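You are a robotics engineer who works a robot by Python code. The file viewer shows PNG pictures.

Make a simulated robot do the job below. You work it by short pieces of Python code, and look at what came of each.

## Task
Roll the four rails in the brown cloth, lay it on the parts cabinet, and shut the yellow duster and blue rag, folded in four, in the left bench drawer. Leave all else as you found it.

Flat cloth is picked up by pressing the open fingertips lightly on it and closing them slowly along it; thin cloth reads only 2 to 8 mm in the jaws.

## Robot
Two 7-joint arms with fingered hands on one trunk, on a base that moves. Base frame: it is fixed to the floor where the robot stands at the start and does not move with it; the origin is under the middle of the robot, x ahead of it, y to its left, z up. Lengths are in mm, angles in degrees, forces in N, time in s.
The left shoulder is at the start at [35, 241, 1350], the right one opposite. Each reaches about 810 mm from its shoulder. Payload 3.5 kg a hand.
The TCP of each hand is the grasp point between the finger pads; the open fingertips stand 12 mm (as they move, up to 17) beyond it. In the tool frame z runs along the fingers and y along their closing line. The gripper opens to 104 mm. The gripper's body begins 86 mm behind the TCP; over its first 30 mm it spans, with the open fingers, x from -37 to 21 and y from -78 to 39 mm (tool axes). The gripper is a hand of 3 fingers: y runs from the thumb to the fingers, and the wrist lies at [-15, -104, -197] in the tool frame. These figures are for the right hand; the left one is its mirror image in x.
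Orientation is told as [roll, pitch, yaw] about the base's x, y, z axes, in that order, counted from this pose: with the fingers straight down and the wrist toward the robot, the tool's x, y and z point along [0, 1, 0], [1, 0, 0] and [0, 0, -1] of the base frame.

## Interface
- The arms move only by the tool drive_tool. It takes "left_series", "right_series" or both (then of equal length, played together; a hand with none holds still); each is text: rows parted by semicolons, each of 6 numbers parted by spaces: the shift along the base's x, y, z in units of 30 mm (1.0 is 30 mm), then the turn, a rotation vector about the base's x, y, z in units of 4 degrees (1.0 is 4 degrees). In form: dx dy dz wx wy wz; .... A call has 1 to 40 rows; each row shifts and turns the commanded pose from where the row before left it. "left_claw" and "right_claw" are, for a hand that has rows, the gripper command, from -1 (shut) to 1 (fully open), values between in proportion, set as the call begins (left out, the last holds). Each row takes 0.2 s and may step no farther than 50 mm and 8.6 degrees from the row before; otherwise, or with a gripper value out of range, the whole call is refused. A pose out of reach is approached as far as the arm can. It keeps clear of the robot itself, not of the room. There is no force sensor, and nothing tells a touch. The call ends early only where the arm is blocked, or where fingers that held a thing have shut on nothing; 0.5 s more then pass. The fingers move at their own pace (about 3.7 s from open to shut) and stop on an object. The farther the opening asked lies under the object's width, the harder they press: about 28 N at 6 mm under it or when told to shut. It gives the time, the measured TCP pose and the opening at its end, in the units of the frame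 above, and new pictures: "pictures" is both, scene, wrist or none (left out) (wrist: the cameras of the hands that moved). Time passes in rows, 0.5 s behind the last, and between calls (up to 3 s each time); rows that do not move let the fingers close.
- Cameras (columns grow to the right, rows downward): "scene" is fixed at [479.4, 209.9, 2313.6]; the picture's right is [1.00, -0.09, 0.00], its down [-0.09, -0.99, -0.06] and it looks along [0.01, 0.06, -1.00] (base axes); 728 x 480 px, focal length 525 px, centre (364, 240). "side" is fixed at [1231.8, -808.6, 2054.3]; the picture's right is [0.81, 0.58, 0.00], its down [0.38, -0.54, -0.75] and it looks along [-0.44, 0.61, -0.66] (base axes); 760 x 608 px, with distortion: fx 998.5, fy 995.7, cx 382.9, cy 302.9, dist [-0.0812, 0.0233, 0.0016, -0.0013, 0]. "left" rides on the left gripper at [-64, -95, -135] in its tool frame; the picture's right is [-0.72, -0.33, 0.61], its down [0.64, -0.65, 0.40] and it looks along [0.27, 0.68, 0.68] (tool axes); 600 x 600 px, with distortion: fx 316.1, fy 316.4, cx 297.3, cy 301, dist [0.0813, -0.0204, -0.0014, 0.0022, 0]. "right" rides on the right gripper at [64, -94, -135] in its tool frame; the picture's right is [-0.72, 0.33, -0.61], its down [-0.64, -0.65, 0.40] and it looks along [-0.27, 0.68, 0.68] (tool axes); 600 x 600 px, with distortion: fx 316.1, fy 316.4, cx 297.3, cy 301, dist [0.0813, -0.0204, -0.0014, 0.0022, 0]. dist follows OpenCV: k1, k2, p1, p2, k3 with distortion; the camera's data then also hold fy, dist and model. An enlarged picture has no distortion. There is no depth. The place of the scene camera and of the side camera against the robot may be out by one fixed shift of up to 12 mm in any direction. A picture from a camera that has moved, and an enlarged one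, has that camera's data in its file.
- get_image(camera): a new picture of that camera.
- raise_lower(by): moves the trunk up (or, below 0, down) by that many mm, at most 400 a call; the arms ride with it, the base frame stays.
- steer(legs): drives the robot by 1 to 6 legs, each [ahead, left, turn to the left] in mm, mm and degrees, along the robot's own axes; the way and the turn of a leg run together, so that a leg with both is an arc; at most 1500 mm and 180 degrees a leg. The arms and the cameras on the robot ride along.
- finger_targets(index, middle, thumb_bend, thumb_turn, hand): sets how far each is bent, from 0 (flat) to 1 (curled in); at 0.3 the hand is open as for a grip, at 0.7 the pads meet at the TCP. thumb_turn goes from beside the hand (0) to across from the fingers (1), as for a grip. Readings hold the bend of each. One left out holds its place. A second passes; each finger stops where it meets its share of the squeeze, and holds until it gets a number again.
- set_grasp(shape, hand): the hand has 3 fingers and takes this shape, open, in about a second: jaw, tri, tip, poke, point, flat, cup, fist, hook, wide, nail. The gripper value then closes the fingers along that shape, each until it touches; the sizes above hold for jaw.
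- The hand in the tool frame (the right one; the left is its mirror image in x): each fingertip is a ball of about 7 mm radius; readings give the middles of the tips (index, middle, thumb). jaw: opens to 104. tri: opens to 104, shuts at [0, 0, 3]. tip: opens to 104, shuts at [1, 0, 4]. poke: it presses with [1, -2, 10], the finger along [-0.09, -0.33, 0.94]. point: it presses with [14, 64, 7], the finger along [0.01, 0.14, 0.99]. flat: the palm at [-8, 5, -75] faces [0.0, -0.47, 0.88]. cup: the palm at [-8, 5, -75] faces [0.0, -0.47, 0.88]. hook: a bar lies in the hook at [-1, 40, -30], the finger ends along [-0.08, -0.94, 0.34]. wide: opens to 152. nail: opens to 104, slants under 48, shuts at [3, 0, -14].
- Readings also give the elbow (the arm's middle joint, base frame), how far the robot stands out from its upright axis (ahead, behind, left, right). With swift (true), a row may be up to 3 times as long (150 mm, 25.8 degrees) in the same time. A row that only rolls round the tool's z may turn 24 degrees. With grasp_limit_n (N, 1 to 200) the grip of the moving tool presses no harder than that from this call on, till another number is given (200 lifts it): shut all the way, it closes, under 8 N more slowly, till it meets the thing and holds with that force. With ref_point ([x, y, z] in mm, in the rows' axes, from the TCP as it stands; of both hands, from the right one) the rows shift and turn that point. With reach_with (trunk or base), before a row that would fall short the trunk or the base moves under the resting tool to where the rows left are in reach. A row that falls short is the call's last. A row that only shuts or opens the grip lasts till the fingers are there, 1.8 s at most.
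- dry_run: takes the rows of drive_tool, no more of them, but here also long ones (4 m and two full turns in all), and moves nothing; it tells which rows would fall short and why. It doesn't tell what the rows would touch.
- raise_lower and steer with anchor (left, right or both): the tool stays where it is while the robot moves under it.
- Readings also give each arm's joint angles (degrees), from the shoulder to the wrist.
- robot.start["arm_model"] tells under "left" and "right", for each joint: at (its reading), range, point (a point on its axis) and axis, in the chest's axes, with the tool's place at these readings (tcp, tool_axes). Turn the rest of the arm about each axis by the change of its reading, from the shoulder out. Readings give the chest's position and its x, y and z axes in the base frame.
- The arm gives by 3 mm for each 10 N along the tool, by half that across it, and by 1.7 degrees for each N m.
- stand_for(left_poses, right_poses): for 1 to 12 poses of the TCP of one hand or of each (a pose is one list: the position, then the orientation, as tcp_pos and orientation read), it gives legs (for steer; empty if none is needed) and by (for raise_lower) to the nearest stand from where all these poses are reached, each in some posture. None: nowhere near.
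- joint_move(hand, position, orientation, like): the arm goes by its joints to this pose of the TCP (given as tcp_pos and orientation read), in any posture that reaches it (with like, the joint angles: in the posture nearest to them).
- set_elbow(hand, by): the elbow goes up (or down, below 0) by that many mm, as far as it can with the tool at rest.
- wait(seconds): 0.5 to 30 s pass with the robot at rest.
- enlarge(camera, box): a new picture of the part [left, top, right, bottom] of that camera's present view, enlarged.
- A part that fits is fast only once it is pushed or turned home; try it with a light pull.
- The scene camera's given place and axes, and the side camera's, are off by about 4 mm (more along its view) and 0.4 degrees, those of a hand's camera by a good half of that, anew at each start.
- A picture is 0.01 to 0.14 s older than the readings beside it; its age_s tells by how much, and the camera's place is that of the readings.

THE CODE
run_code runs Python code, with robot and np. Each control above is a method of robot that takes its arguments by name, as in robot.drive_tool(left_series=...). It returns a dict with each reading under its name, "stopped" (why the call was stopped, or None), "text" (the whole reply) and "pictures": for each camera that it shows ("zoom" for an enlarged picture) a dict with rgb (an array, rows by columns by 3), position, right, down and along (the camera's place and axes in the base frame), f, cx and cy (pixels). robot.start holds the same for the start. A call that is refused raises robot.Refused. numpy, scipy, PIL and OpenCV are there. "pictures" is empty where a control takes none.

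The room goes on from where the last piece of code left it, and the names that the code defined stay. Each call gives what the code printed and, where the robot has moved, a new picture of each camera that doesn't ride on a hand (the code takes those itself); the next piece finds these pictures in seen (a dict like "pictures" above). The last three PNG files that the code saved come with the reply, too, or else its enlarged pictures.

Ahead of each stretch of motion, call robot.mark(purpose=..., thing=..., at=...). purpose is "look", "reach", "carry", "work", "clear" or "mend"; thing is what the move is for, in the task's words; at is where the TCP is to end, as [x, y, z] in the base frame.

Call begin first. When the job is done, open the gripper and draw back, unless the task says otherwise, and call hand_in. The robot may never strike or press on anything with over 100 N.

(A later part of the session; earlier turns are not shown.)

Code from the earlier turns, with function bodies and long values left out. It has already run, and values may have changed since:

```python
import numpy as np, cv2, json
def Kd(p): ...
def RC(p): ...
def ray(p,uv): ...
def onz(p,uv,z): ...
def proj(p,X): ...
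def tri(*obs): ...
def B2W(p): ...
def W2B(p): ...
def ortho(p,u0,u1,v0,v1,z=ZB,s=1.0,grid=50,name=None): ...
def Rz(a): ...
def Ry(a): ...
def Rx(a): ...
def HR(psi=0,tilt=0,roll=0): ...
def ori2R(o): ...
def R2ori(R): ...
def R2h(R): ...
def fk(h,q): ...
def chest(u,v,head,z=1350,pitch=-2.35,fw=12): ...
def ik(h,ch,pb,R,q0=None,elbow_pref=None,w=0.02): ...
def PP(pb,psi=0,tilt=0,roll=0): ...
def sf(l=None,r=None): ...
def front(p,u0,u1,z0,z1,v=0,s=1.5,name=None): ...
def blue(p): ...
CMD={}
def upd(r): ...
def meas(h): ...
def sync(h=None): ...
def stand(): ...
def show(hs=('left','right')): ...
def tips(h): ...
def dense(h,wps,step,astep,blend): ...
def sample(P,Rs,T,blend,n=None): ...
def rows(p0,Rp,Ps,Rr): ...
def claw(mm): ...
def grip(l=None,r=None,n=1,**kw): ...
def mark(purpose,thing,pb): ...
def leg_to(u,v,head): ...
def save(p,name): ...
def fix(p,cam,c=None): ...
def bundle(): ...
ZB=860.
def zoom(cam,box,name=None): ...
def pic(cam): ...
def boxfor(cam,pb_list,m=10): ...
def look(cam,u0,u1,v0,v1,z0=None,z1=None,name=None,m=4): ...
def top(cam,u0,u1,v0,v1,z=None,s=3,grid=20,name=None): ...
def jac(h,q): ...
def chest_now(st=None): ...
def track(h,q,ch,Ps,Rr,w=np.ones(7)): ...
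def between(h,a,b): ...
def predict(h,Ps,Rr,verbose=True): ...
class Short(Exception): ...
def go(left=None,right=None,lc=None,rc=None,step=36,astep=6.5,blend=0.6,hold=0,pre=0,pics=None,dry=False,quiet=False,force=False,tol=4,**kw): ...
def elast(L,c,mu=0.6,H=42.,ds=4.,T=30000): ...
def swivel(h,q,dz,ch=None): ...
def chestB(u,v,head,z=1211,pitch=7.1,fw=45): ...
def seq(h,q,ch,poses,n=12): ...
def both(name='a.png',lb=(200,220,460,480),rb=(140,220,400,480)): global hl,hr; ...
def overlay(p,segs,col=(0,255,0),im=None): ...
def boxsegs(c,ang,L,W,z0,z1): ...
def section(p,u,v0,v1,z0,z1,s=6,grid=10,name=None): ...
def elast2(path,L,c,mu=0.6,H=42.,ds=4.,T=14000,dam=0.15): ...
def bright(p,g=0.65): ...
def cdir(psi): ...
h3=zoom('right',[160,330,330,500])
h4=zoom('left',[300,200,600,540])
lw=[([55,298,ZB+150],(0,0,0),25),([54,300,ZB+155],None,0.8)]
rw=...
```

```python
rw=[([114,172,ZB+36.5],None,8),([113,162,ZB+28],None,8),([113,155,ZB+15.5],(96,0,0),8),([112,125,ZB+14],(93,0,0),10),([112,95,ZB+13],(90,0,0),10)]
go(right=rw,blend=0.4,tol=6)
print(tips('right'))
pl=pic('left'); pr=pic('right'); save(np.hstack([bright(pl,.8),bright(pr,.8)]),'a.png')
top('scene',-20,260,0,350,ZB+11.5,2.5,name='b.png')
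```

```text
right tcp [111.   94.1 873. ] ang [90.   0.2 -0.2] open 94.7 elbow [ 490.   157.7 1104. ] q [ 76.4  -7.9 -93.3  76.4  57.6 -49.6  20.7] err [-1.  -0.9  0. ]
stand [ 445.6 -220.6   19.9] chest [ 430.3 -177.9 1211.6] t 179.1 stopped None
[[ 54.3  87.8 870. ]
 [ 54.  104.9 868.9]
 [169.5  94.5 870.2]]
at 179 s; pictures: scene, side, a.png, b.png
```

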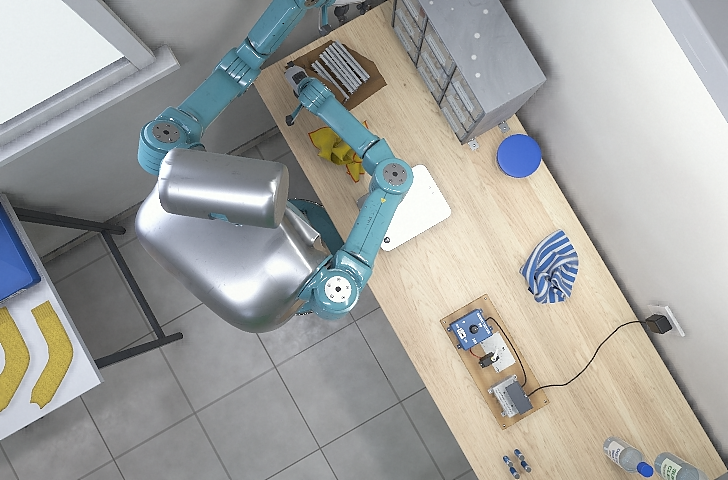

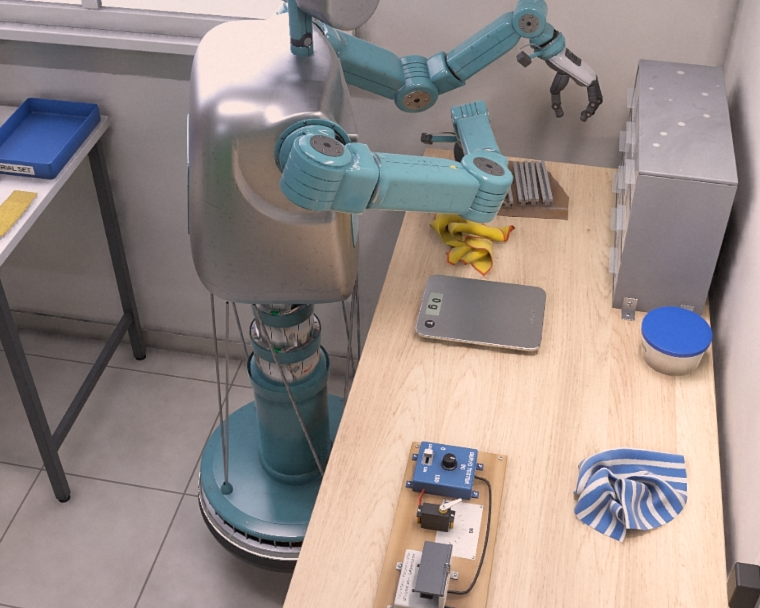

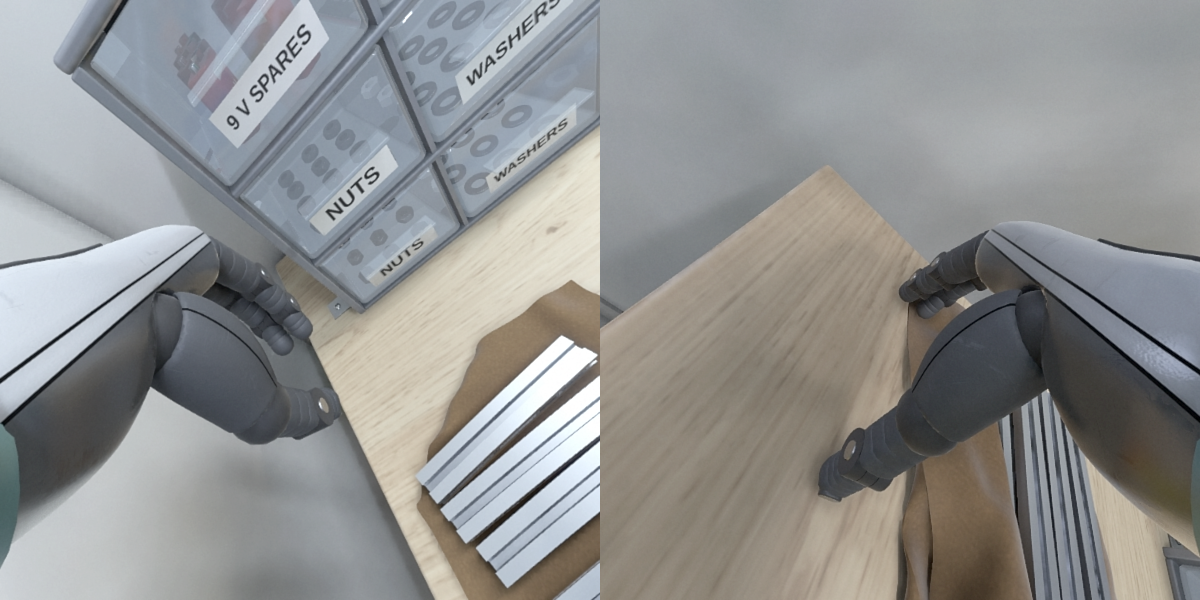

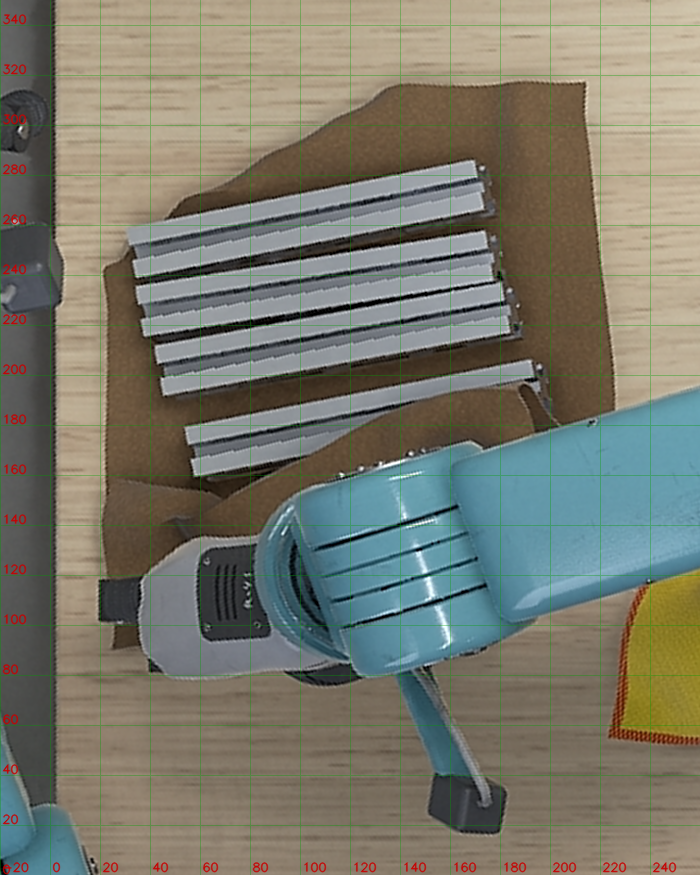

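```python
import inspect
show()
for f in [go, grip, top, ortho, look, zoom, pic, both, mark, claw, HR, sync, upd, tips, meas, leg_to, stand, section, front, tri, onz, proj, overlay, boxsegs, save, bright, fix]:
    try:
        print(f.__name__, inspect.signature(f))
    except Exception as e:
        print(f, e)
p=pic('scene'); save(p,'scene.png')
p2=pic('side'); save(p2,'side.png')
img,pp=top('scene',-40,460,0,420,ZB+10,2,50,'top.png')
```

```text
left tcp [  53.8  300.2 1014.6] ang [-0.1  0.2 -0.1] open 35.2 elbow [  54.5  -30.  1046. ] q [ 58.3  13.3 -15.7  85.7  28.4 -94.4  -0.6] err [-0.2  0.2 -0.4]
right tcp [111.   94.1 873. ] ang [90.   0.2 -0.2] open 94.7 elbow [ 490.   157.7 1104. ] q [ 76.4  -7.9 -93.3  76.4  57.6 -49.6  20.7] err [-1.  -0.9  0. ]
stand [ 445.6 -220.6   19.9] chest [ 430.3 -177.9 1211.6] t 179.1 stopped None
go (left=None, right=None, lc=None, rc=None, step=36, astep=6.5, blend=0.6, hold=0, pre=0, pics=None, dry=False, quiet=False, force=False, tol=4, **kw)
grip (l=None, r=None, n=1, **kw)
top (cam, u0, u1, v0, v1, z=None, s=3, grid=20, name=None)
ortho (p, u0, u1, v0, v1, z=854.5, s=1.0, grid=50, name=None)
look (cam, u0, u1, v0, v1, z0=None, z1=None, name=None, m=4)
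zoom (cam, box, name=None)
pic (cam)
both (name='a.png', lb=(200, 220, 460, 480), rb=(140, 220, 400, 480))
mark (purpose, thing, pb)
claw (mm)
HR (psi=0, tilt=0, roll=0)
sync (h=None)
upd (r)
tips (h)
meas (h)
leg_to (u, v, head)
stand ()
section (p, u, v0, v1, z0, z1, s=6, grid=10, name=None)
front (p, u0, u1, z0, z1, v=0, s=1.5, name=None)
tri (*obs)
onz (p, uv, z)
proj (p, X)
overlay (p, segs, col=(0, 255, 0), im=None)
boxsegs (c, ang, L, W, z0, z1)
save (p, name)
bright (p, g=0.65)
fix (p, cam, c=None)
at 179 s; pictures: scene.png, side.png, top.png
```

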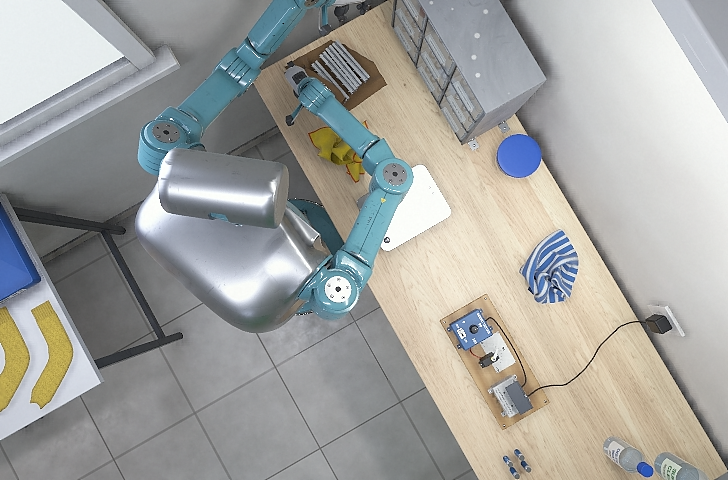

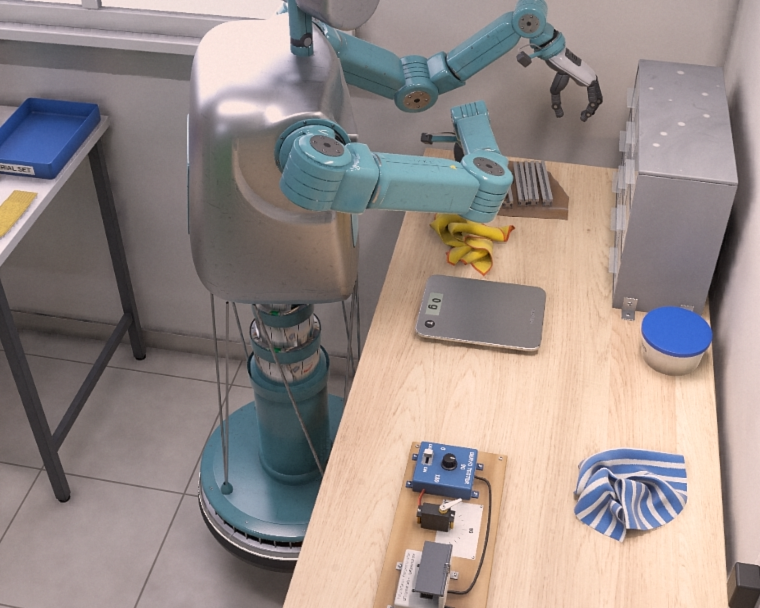

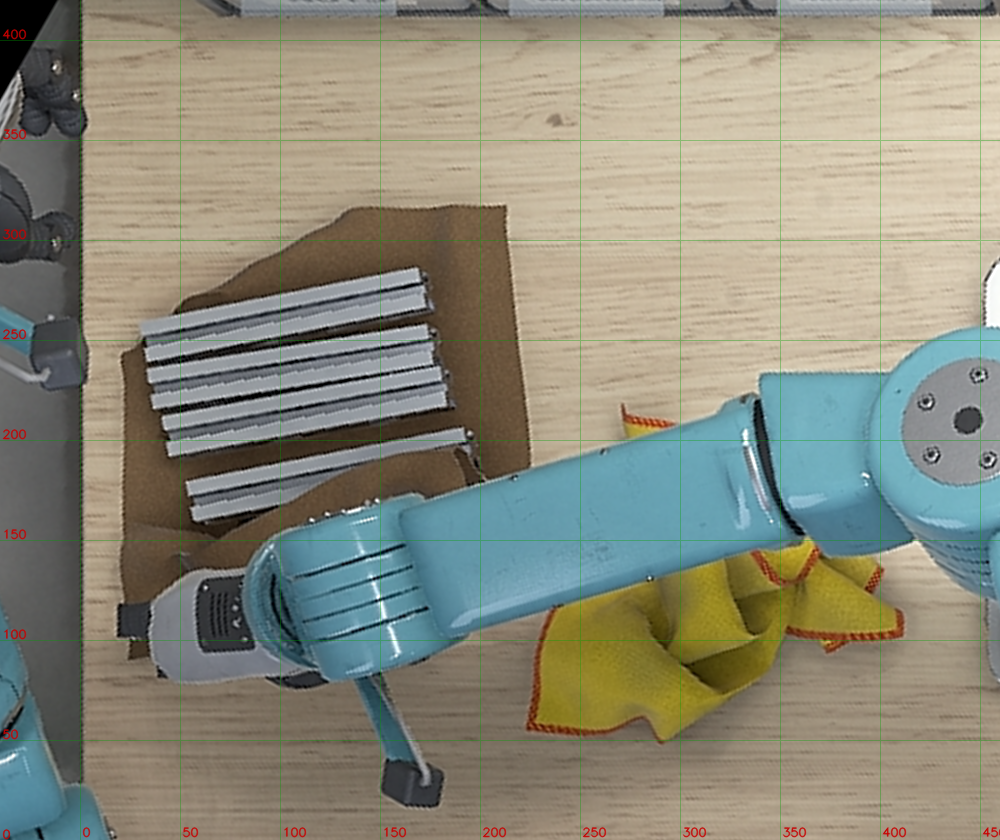

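```python
pl=pic('left'); pr=pic('right')
save(bright(pl),'l.png'); save(bright(pr),'r.png')
z=look('side',0,240,60,330,ZB,ZB+40,'s.png')
```

```text
at 179 s; pictures: l.png, r.png, s.png
```

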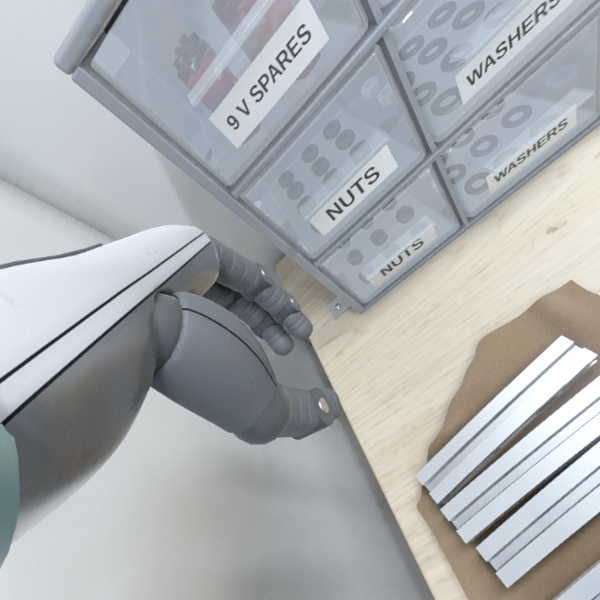

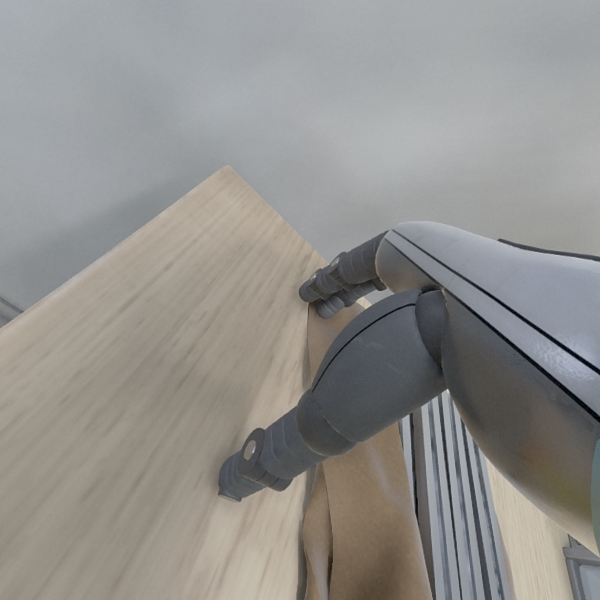

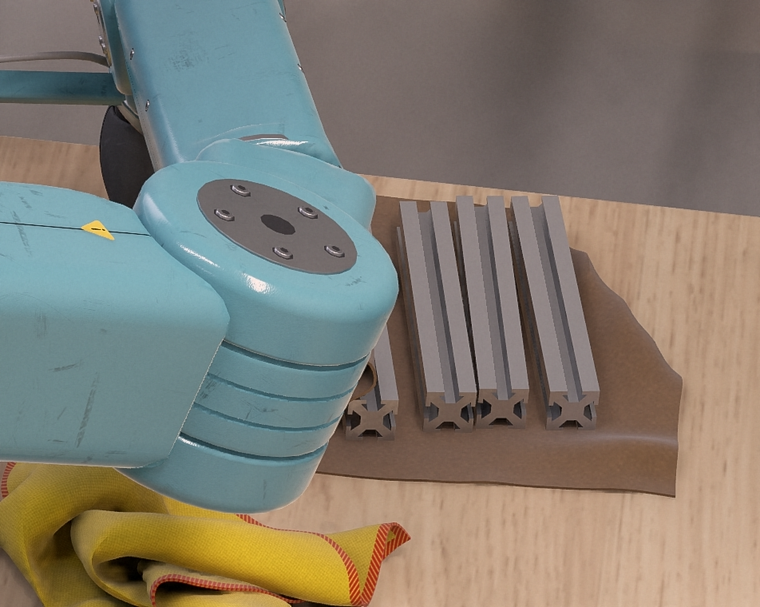

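```python
img,pp=top('scene',10,230,140,330,ZB+22,4,10,'t1.png')
pz=look('left',20,200,160,290,ZB,ZB+25,'lz.png')
im=ortho(pz,10,230,140,330,z=ZB+22,s=4,grid=10,name='t2.png')
```

```text
at 179 s; pictures: t1.png, lz.png, t2.png
```

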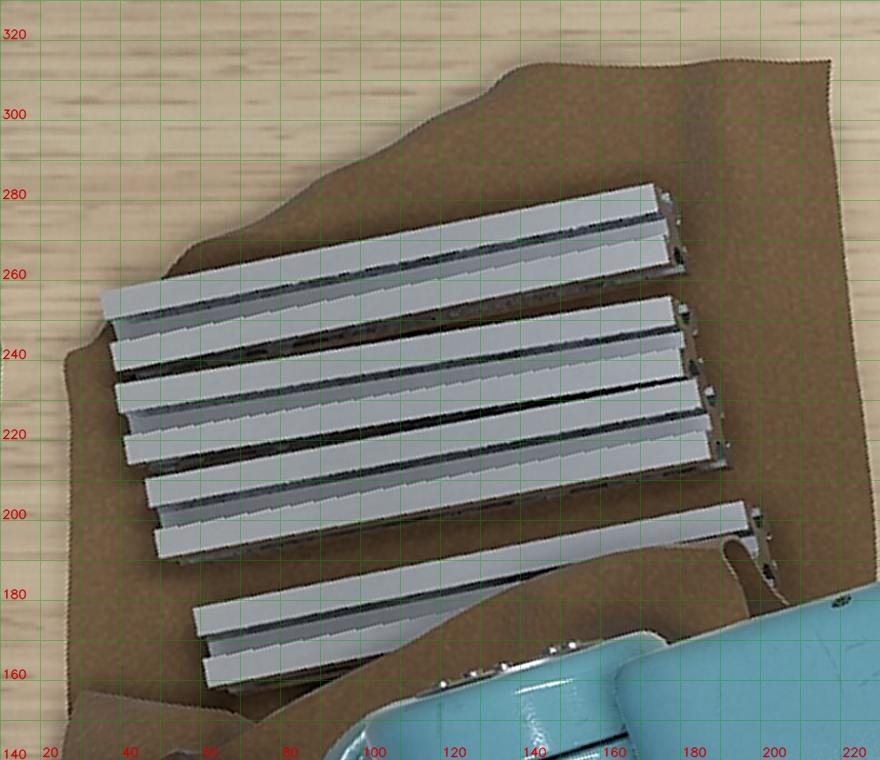

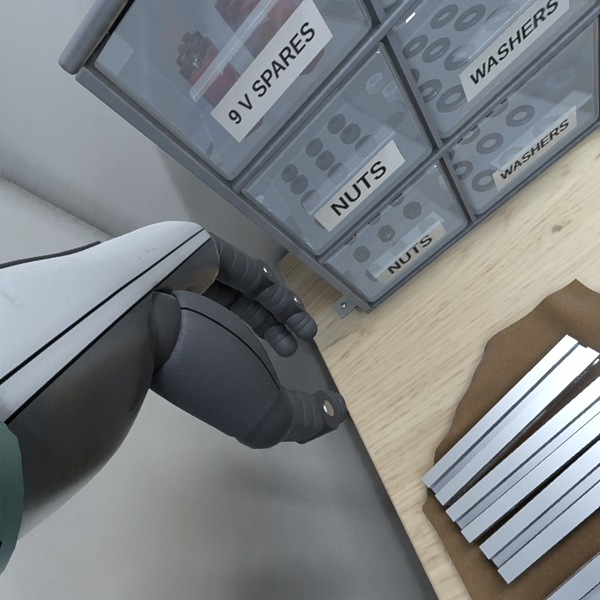

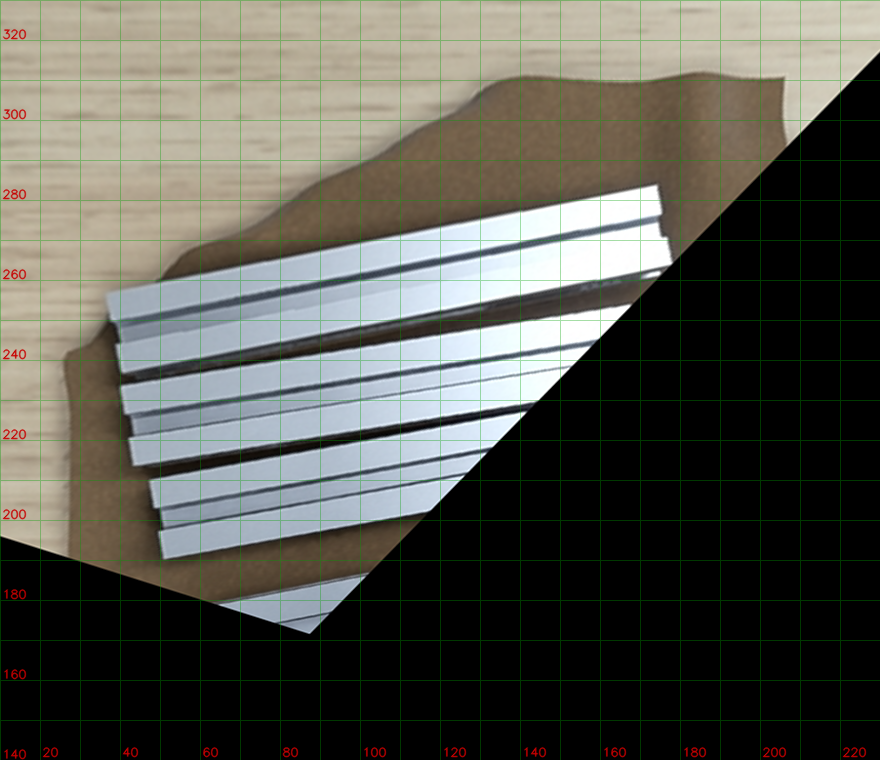

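```python
print(tips('left')-meas('left')[0]); print(CMD['left'][0],CMD['right'][0])
a=np.radians(10.2); ax=np.array([np.cos(a),np.sin(a),0]); nn=np.array([-np.sin(a),np.cos(a),0])
R2=np.array([109.6,234.9,0]); Z=lambda z: np.array([0,0,ZB+z])
pth=R2+36*nn+1*ax
print(pth)
Lw=[((56,298,1015),(1,0,0),0.5),(pth+Z(60),(10.2,0,0))]
Rw=[((113,92,930),(88,0,0)),((300,90,990),(70,0,0)),((510,170,970),(45,0,0))]
go(left=Lw,right=Rw,dry=True)
```

```text
[[  5.8  23.5  -4.4]
 [-10.8  24.1  -3.9]
 [ -0.  -25.5  -2.5]]
[  54.  300. 1015.] [112.  95. 873.]
[104.2 270.5   0. ]
16 rows: ['right hand would fall short: row 12, 13, 14, 15, 16 (row 12: joint 4 at its end (1 is at the shoulder); short by 33.0 mm and 4.0 degrees; the last pose is in reach with the trunk moved by 100.0 mm; with reach_with the robot looks for a place from which the rows are in reach)']
left pred elbow end [ 90.1 -77.2 978.3] leftmost [  55.   -29.3 1046.4] lowest z 978 q end [ 41.5  10.5 -20.9  97.4  14.4 -89.4  14. ] err 0.1
right pred elbow end [ 863.2  135.1 1175.6] leftmost [ 490.4  160.2 1108.6] lowest z 1109 q end [ 80.7  69.8 -83.2 142.3  55.2 -65.1  52.2] err 32.6
at 179 s; pictures: scene, side
```

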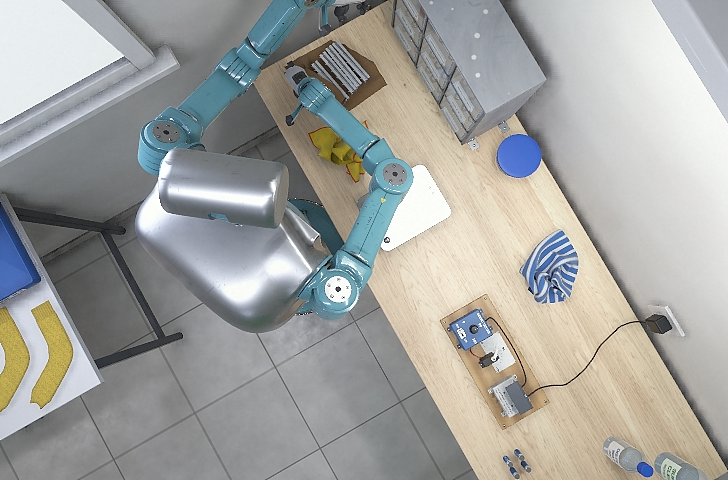

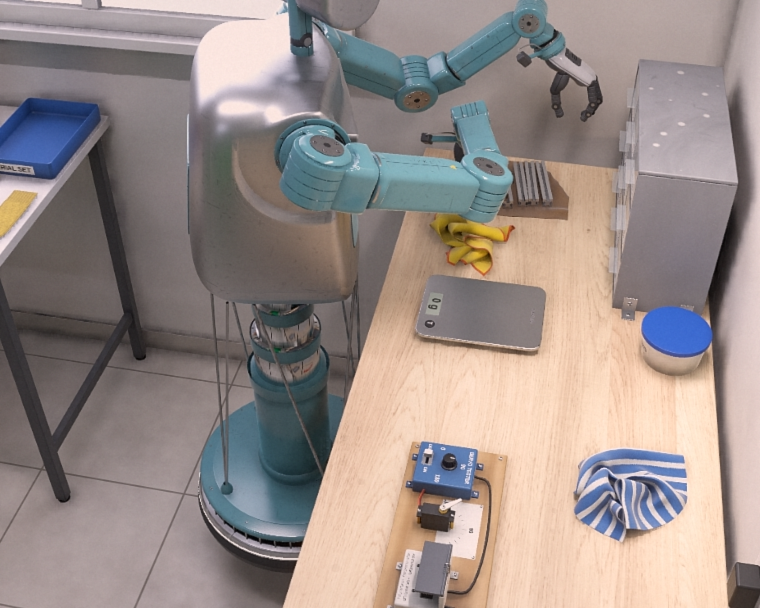

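```python
Lw=[((56,298,1015),(1,0,0),0.5),(pth+Z(52),(10.2,0,0))]
Rw=[((113,92,935),(88,0,0)),((300,130,985),(70,0,0)),((530,255,955),(45,0,0))]
if go(left=Lw,right=Rw,dry=True):
    mark('reach','rails',pth+Z(52))
    go(left=Lw,right=Rw,lc=claw(58),rc=claw(58))
    print(tips('left'))
    img,pp=top('scene',0,260,40,340,ZB+22,3,10,'t1.png')
    save(bright(pic('left')),'l.png')
    look('side',0,240,60,330,ZB,ZB+60,'s.png')
```

```text
17 rows: ['every row is in reach']
left pred elbow end [ 91.2 -80.3 975.6] leftmost [  55.   -29.3 1046.4] lowest z 976 q end [ 40.7  10.5 -21.   96.9  14.1 -88.2  13.9] err 0.2
right pred elbow end [ 882.2  114.7 1179.9] leftmost [ 490.4  160.3 1108.8] lowest z 1109 q end [ 79.1  75.2 -83.6 134.8  54.6 -56.2  43.2] err 0.1
left tcp [104.1 270.6 912. ] ang [10.1 -0.   0.1] open 56.6 elbow [ 80.7 -81.3 979. ] q [ 41.7  12.7 -23.5  96.9  16.1 -87.6  16.4] err [-0.1  0.1  0. ]
right tcp [529.8 254.  954.6] ang [45.   0.2  0.1] open 57.9 elbow [ 882.5  113.6 1178. ] q [ 78.1  75.3 -82.6 135.   54.4 -56.2  43.2] err [-0.2 -1.  -0.4]
stand [ 445.5 -220.5   19.9] chest [ 430.2 -177.8 1211.2] t 183.0 stopped None
[[104.  307.5 907.5]
 [ 87.5 303.9 908. ]
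 [110.2 233.6 908.7]]
at 183 s; pictures: scene, side, t1.png, l.png, s.png
```

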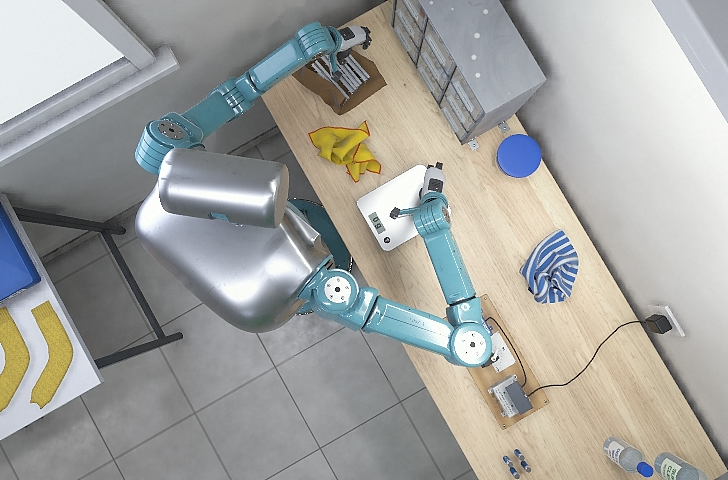

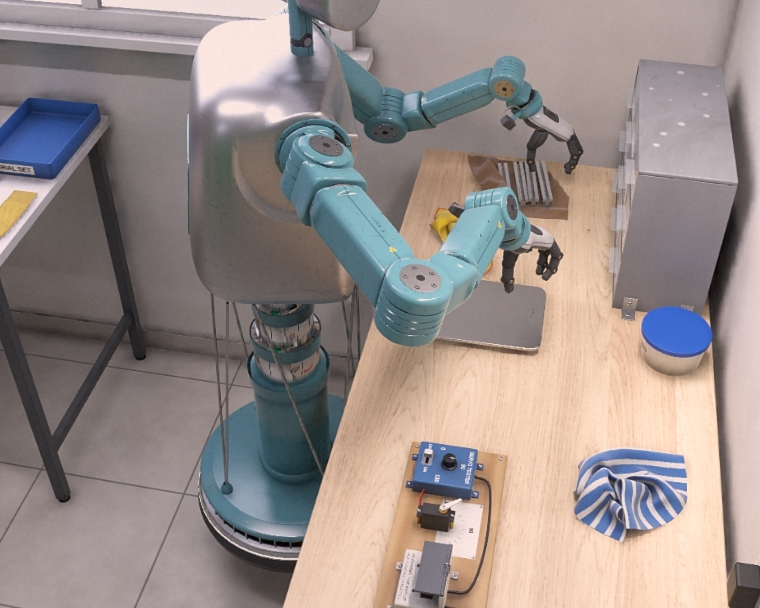

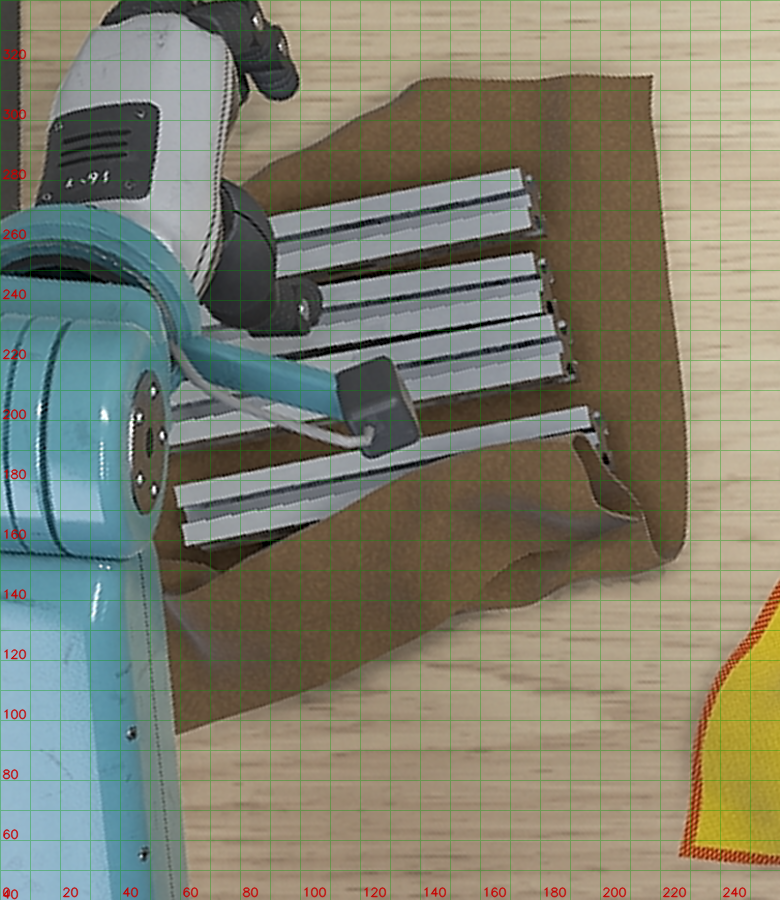

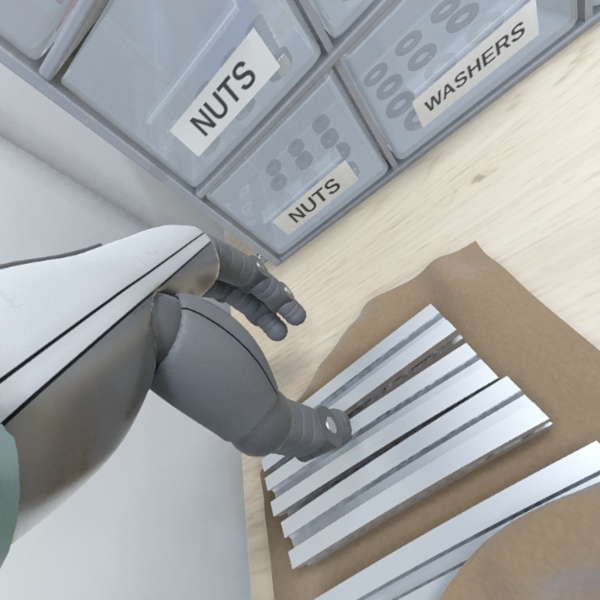

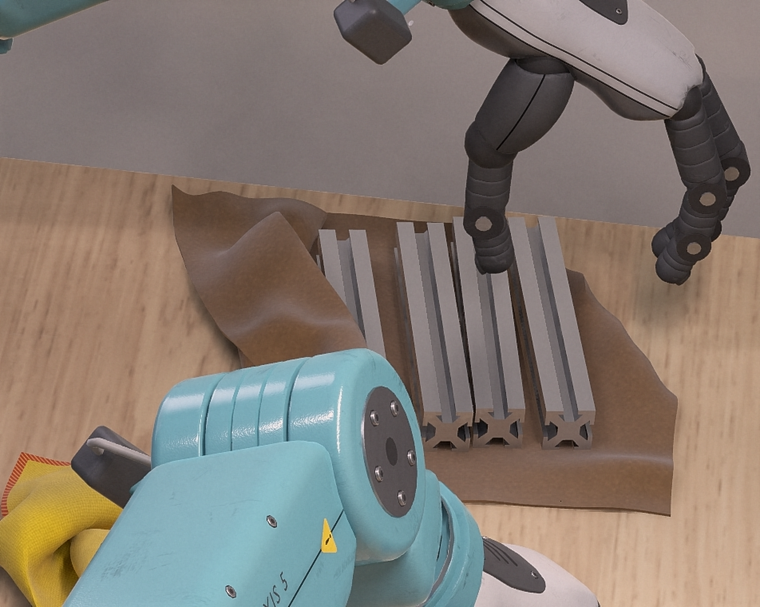

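```python
p0=pth+1.2*nn
mark('work','rails',p0+28*nn+Z(32.2))
go(left=[(p0+Z(36),None,12),(p0+Z(32.0),None,4),(p0+28*nn+Z(32.0),None,6)],blend=0.2)
print(tips('left'))
img,pp=top('scene',0,260,130,340,ZB+22,3,10,'t1.png')
pl=pic('left'); ortho(pl,0,260,130,340,z=ZB+22,s=3,grid=10,name='t2.png')
```

```text
left tcp [ 99.  298.9 892. ] ang [10.1 -0.2  0.1] open 57.9 elbow [ 76.1 -67.2 994. ] q [ 45.8  13.  -27.7  86.6  17.9 -80.3  17.5] err [-0.  -0.3  0. ]
stand [ 445.6 -220.6   19.9] chest [ 430.4 -178.1 1211.8] t 185.0 stopped None
[[ 98.9 335.8 887.4]
 [ 82.4 332.2 887.9]
 [105.1 261.9 888.8]]
at 185 s; pictures: scene, side, t1.png, t2.png
```

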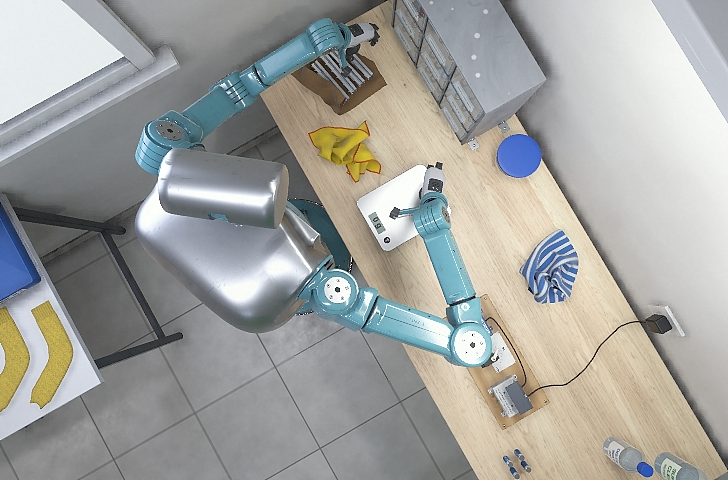

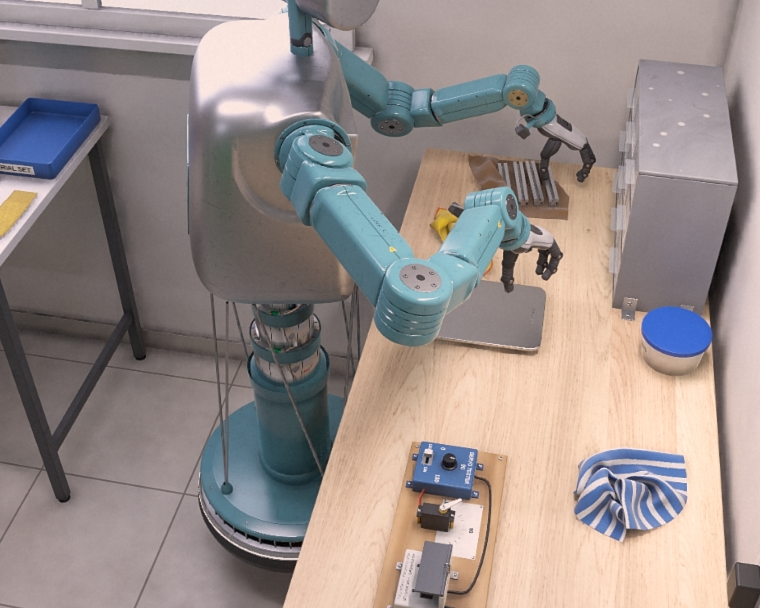

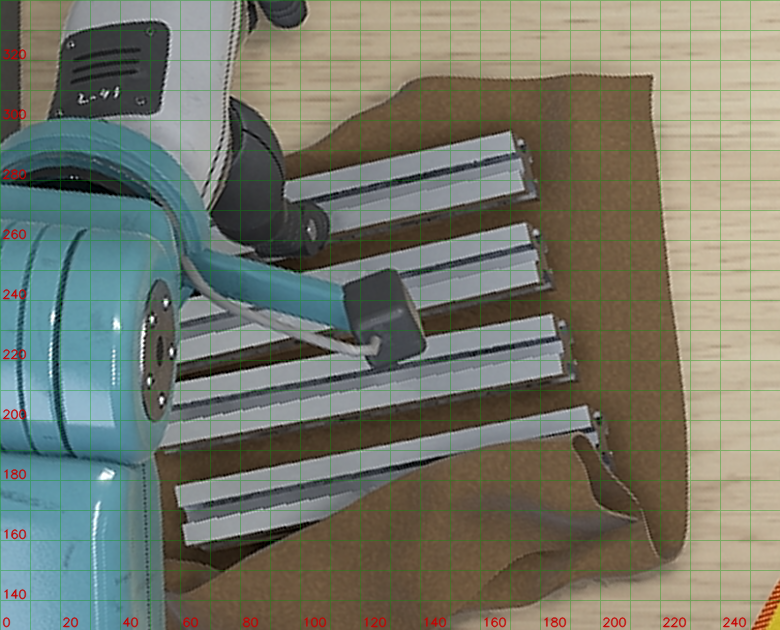

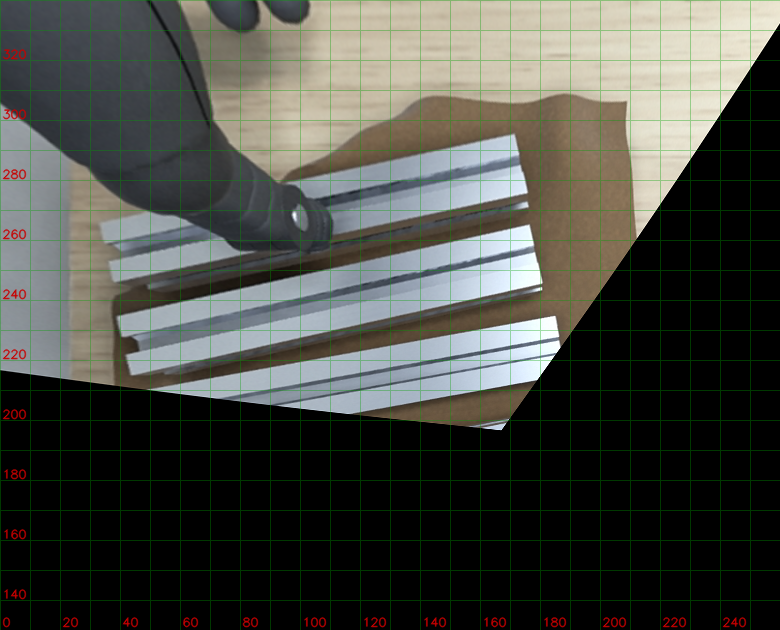

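```python
a=np.radians(11.5); ax=np.array([np.cos(a),np.sin(a),0]); nn=np.array([-np.sin(a),np.cos(a),0])
p0=np.array([112.5,226.4,0])+37.5*nn
mark('reach','rails',p0+12*nn+Z(18))
go(left=[(CMD['left'][0]+[0,-4,6],None,8),(p0+Z(38),(11.5,0,0),16),(p0+Z(29.0),None,5),(p0+18*nn+Z(28.6),None,6)],blend=0.2)
print(tips('left'))
pl=pic('left'); ortho(pl,0,260,130,340,z=ZB+22,s=3,grid=10,name='t2.png')
look('side',0,240,150,350,ZB,ZB+60,'s.png')
```

```text
left tcp [101.9 279.7 889.8] ang [11.5 -0.3  0.1] open 59.8 elbow [ 74.  -81.6 983. ] q [ 42.5  14.2 -27.3  92.2  16.7 -82.5  19.7] err [ 0.4 -1.   1.2]
stand [ 445.6 -220.6   19.9] chest [ 430.5 -178.5 1211.8] t 187.2 stopped None
[[100.9 316.6 885.1]
 [ 84.5 312.6 885.6]
 [109.8 241.3 887.6]]
at 187 s; pictures: scene, side, t2.png, s.png
```

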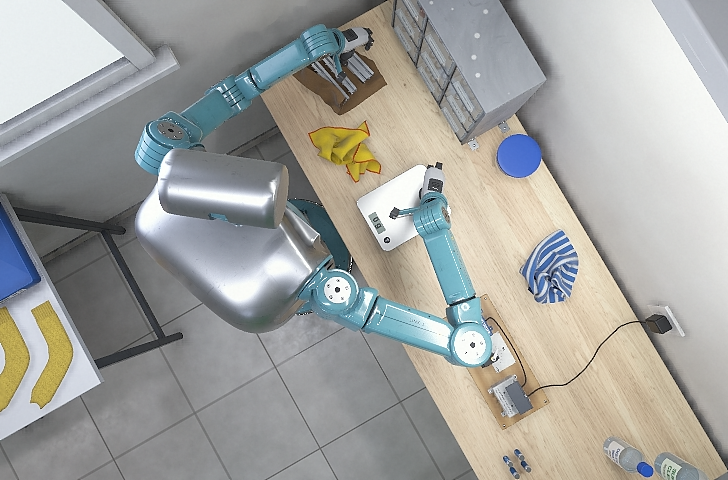

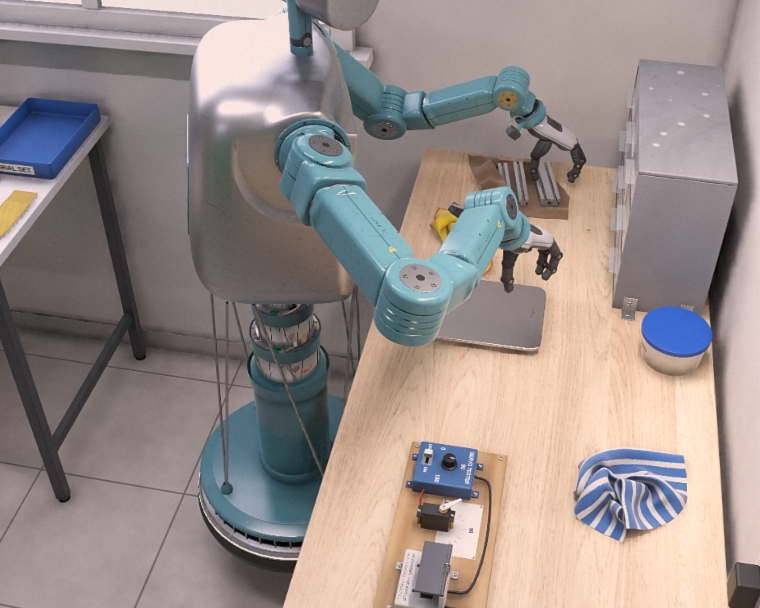

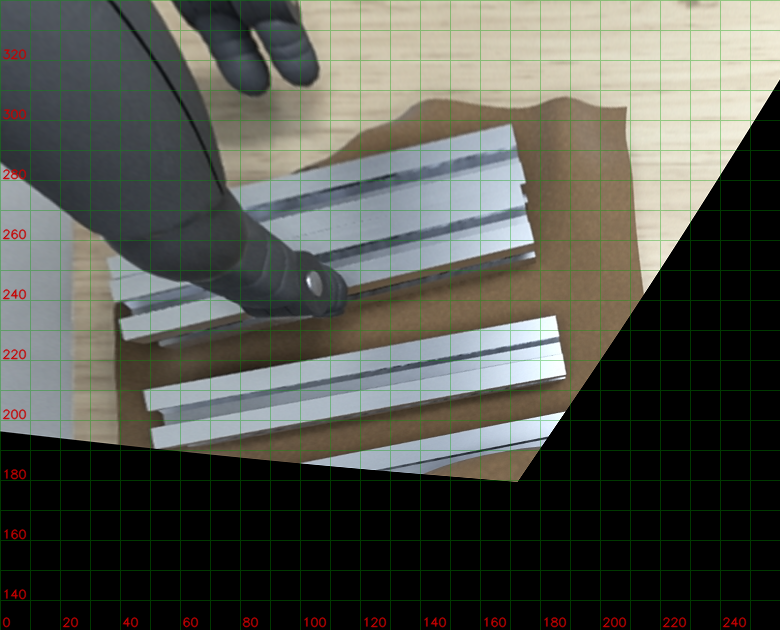

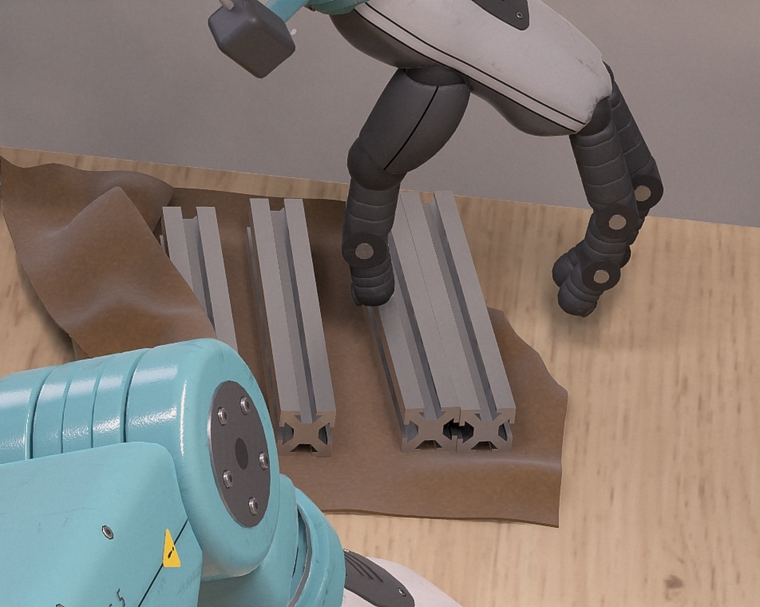

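```python
a=np.radians(13.4); ax=np.array([np.cos(a),np.sin(a),0]); nn=np.array([-np.sin(a),np.cos(a),0])
pc=np.array([105.2,262.3,0])+1.0*ax
p1=pc+6.5*nn
mark('reach','rails',p1+Z(18))
go(left=[(p1+Z(31),(13.4,0,0),8),(p1+Z(18.3),None,7)],blend=0.2)
grip(l=0,grasp_limit_n=16)
print(tips('left'))
pl=pic('left'); ortho(pl,0,260,130,340,z=ZB+22,s=3,grid=10,name='t2.png')
look('side',0,240,150,350,ZB,ZB+60,'s.png')
```

```text
left tcp [104.9 268.9 877.7] ang [13.3 -0.3  0.1] open 57.0 elbow [ 76.7 -92.7 974. ] q [ 39.7  14.5 -27.5  94.6  14.5 -82.6  22.1] err [ 0.2  0.1 -0.6]
stand [ 445.6 -220.6   19.9] chest [ 430.3 -177.9 1211.8] t 188.5 stopped None
left tcp [105.  269.  877.9] ang [13.2 -0.3  0. ] open 32.3 elbow [ 76.7 -92.7 974. ] q [ 39.7  14.5 -27.5  94.6  14.6 -82.6  22.1] err [ 0.3  0.2 -0.4]
stand [ 445.6 -220.6   19.9] chest [ 430.3 -177.9 1211.8] t 193.7 stopped None
[[105.4 291.8 874.1]
 [ 88.9 286.4 873.4]
 [111.1 241.8 875.7]]
at 195 s; pictures: scene, side, t2.png, s.png
```

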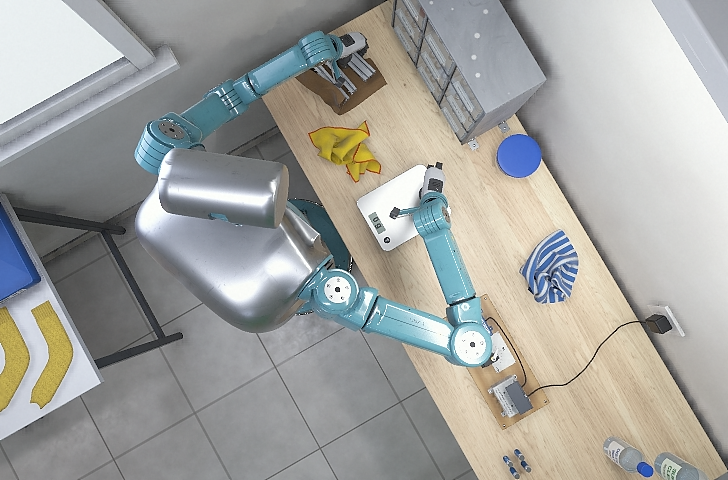

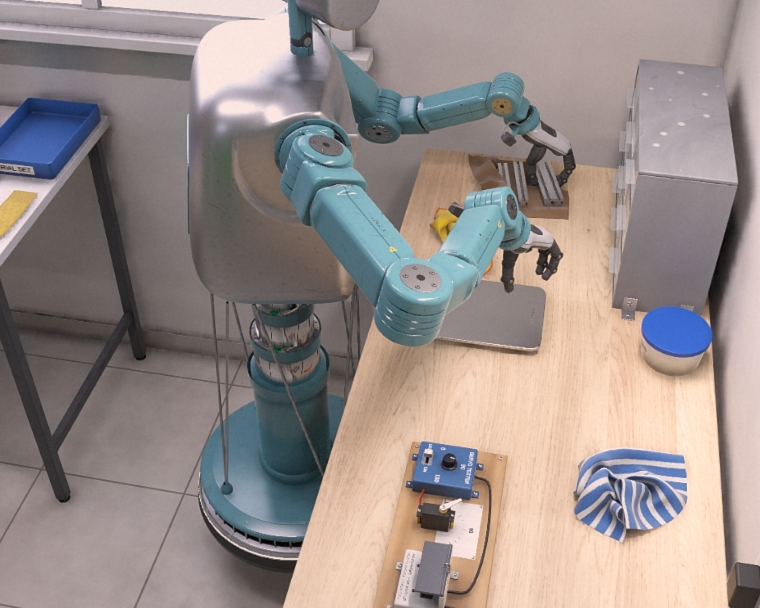

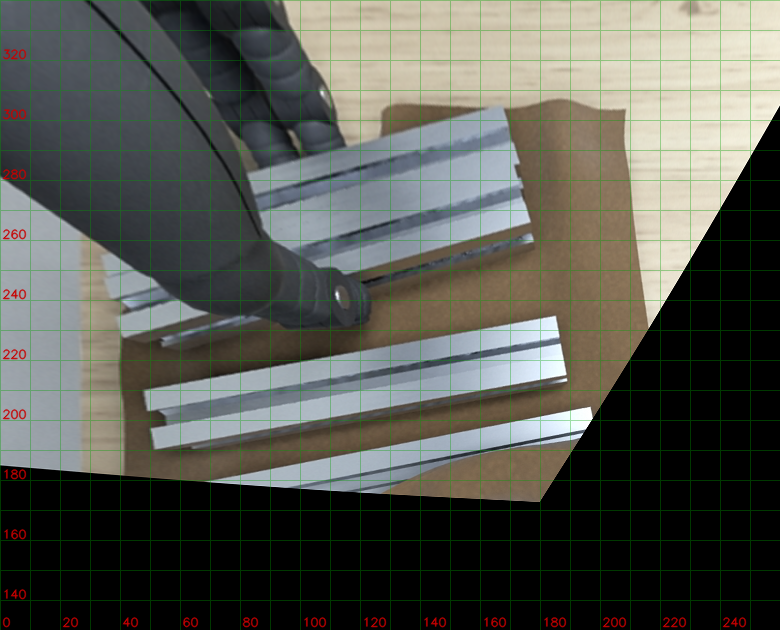

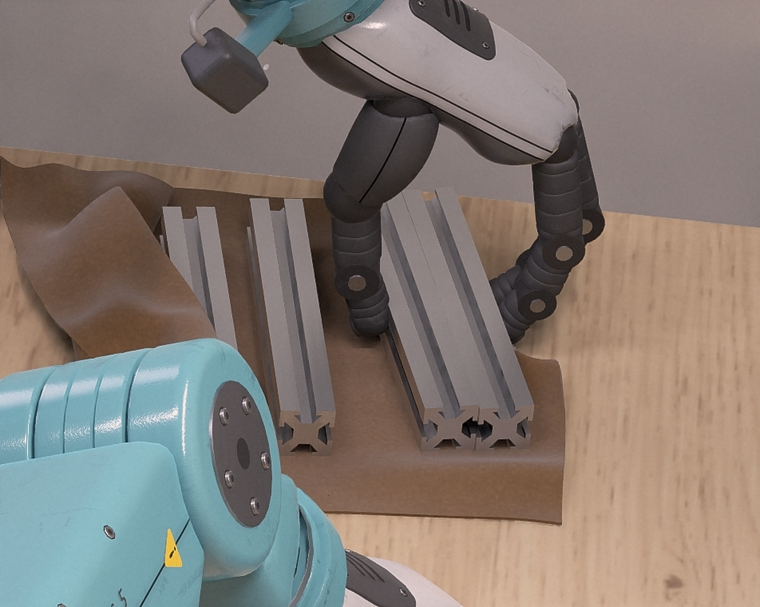

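```python
mark('carry','rails',(315,300,ZB+17))
go(left=[(p1+Z(48),None,8)])
save(bright(pic('left')),'l.png')
look('side',0,240,150,350,ZB,ZB+80,'s.png')
```

```text
left tcp [104.9 268.8 907.3] ang [13.3 -0.3  0.1] open 32.3 elbow [ 73.2 -83.4 982. ] q [ 42.1  14.4 -26.7  97.   15.7 -87.4  22. ] err [ 0.2 -0.  -0.7]
stand [ 445.6 -220.6   19.9] chest [ 430.3 -177.9 1211.8] t 196.7 stopped None
at 197 s; pictures: scene, side, l.png, s.png
```

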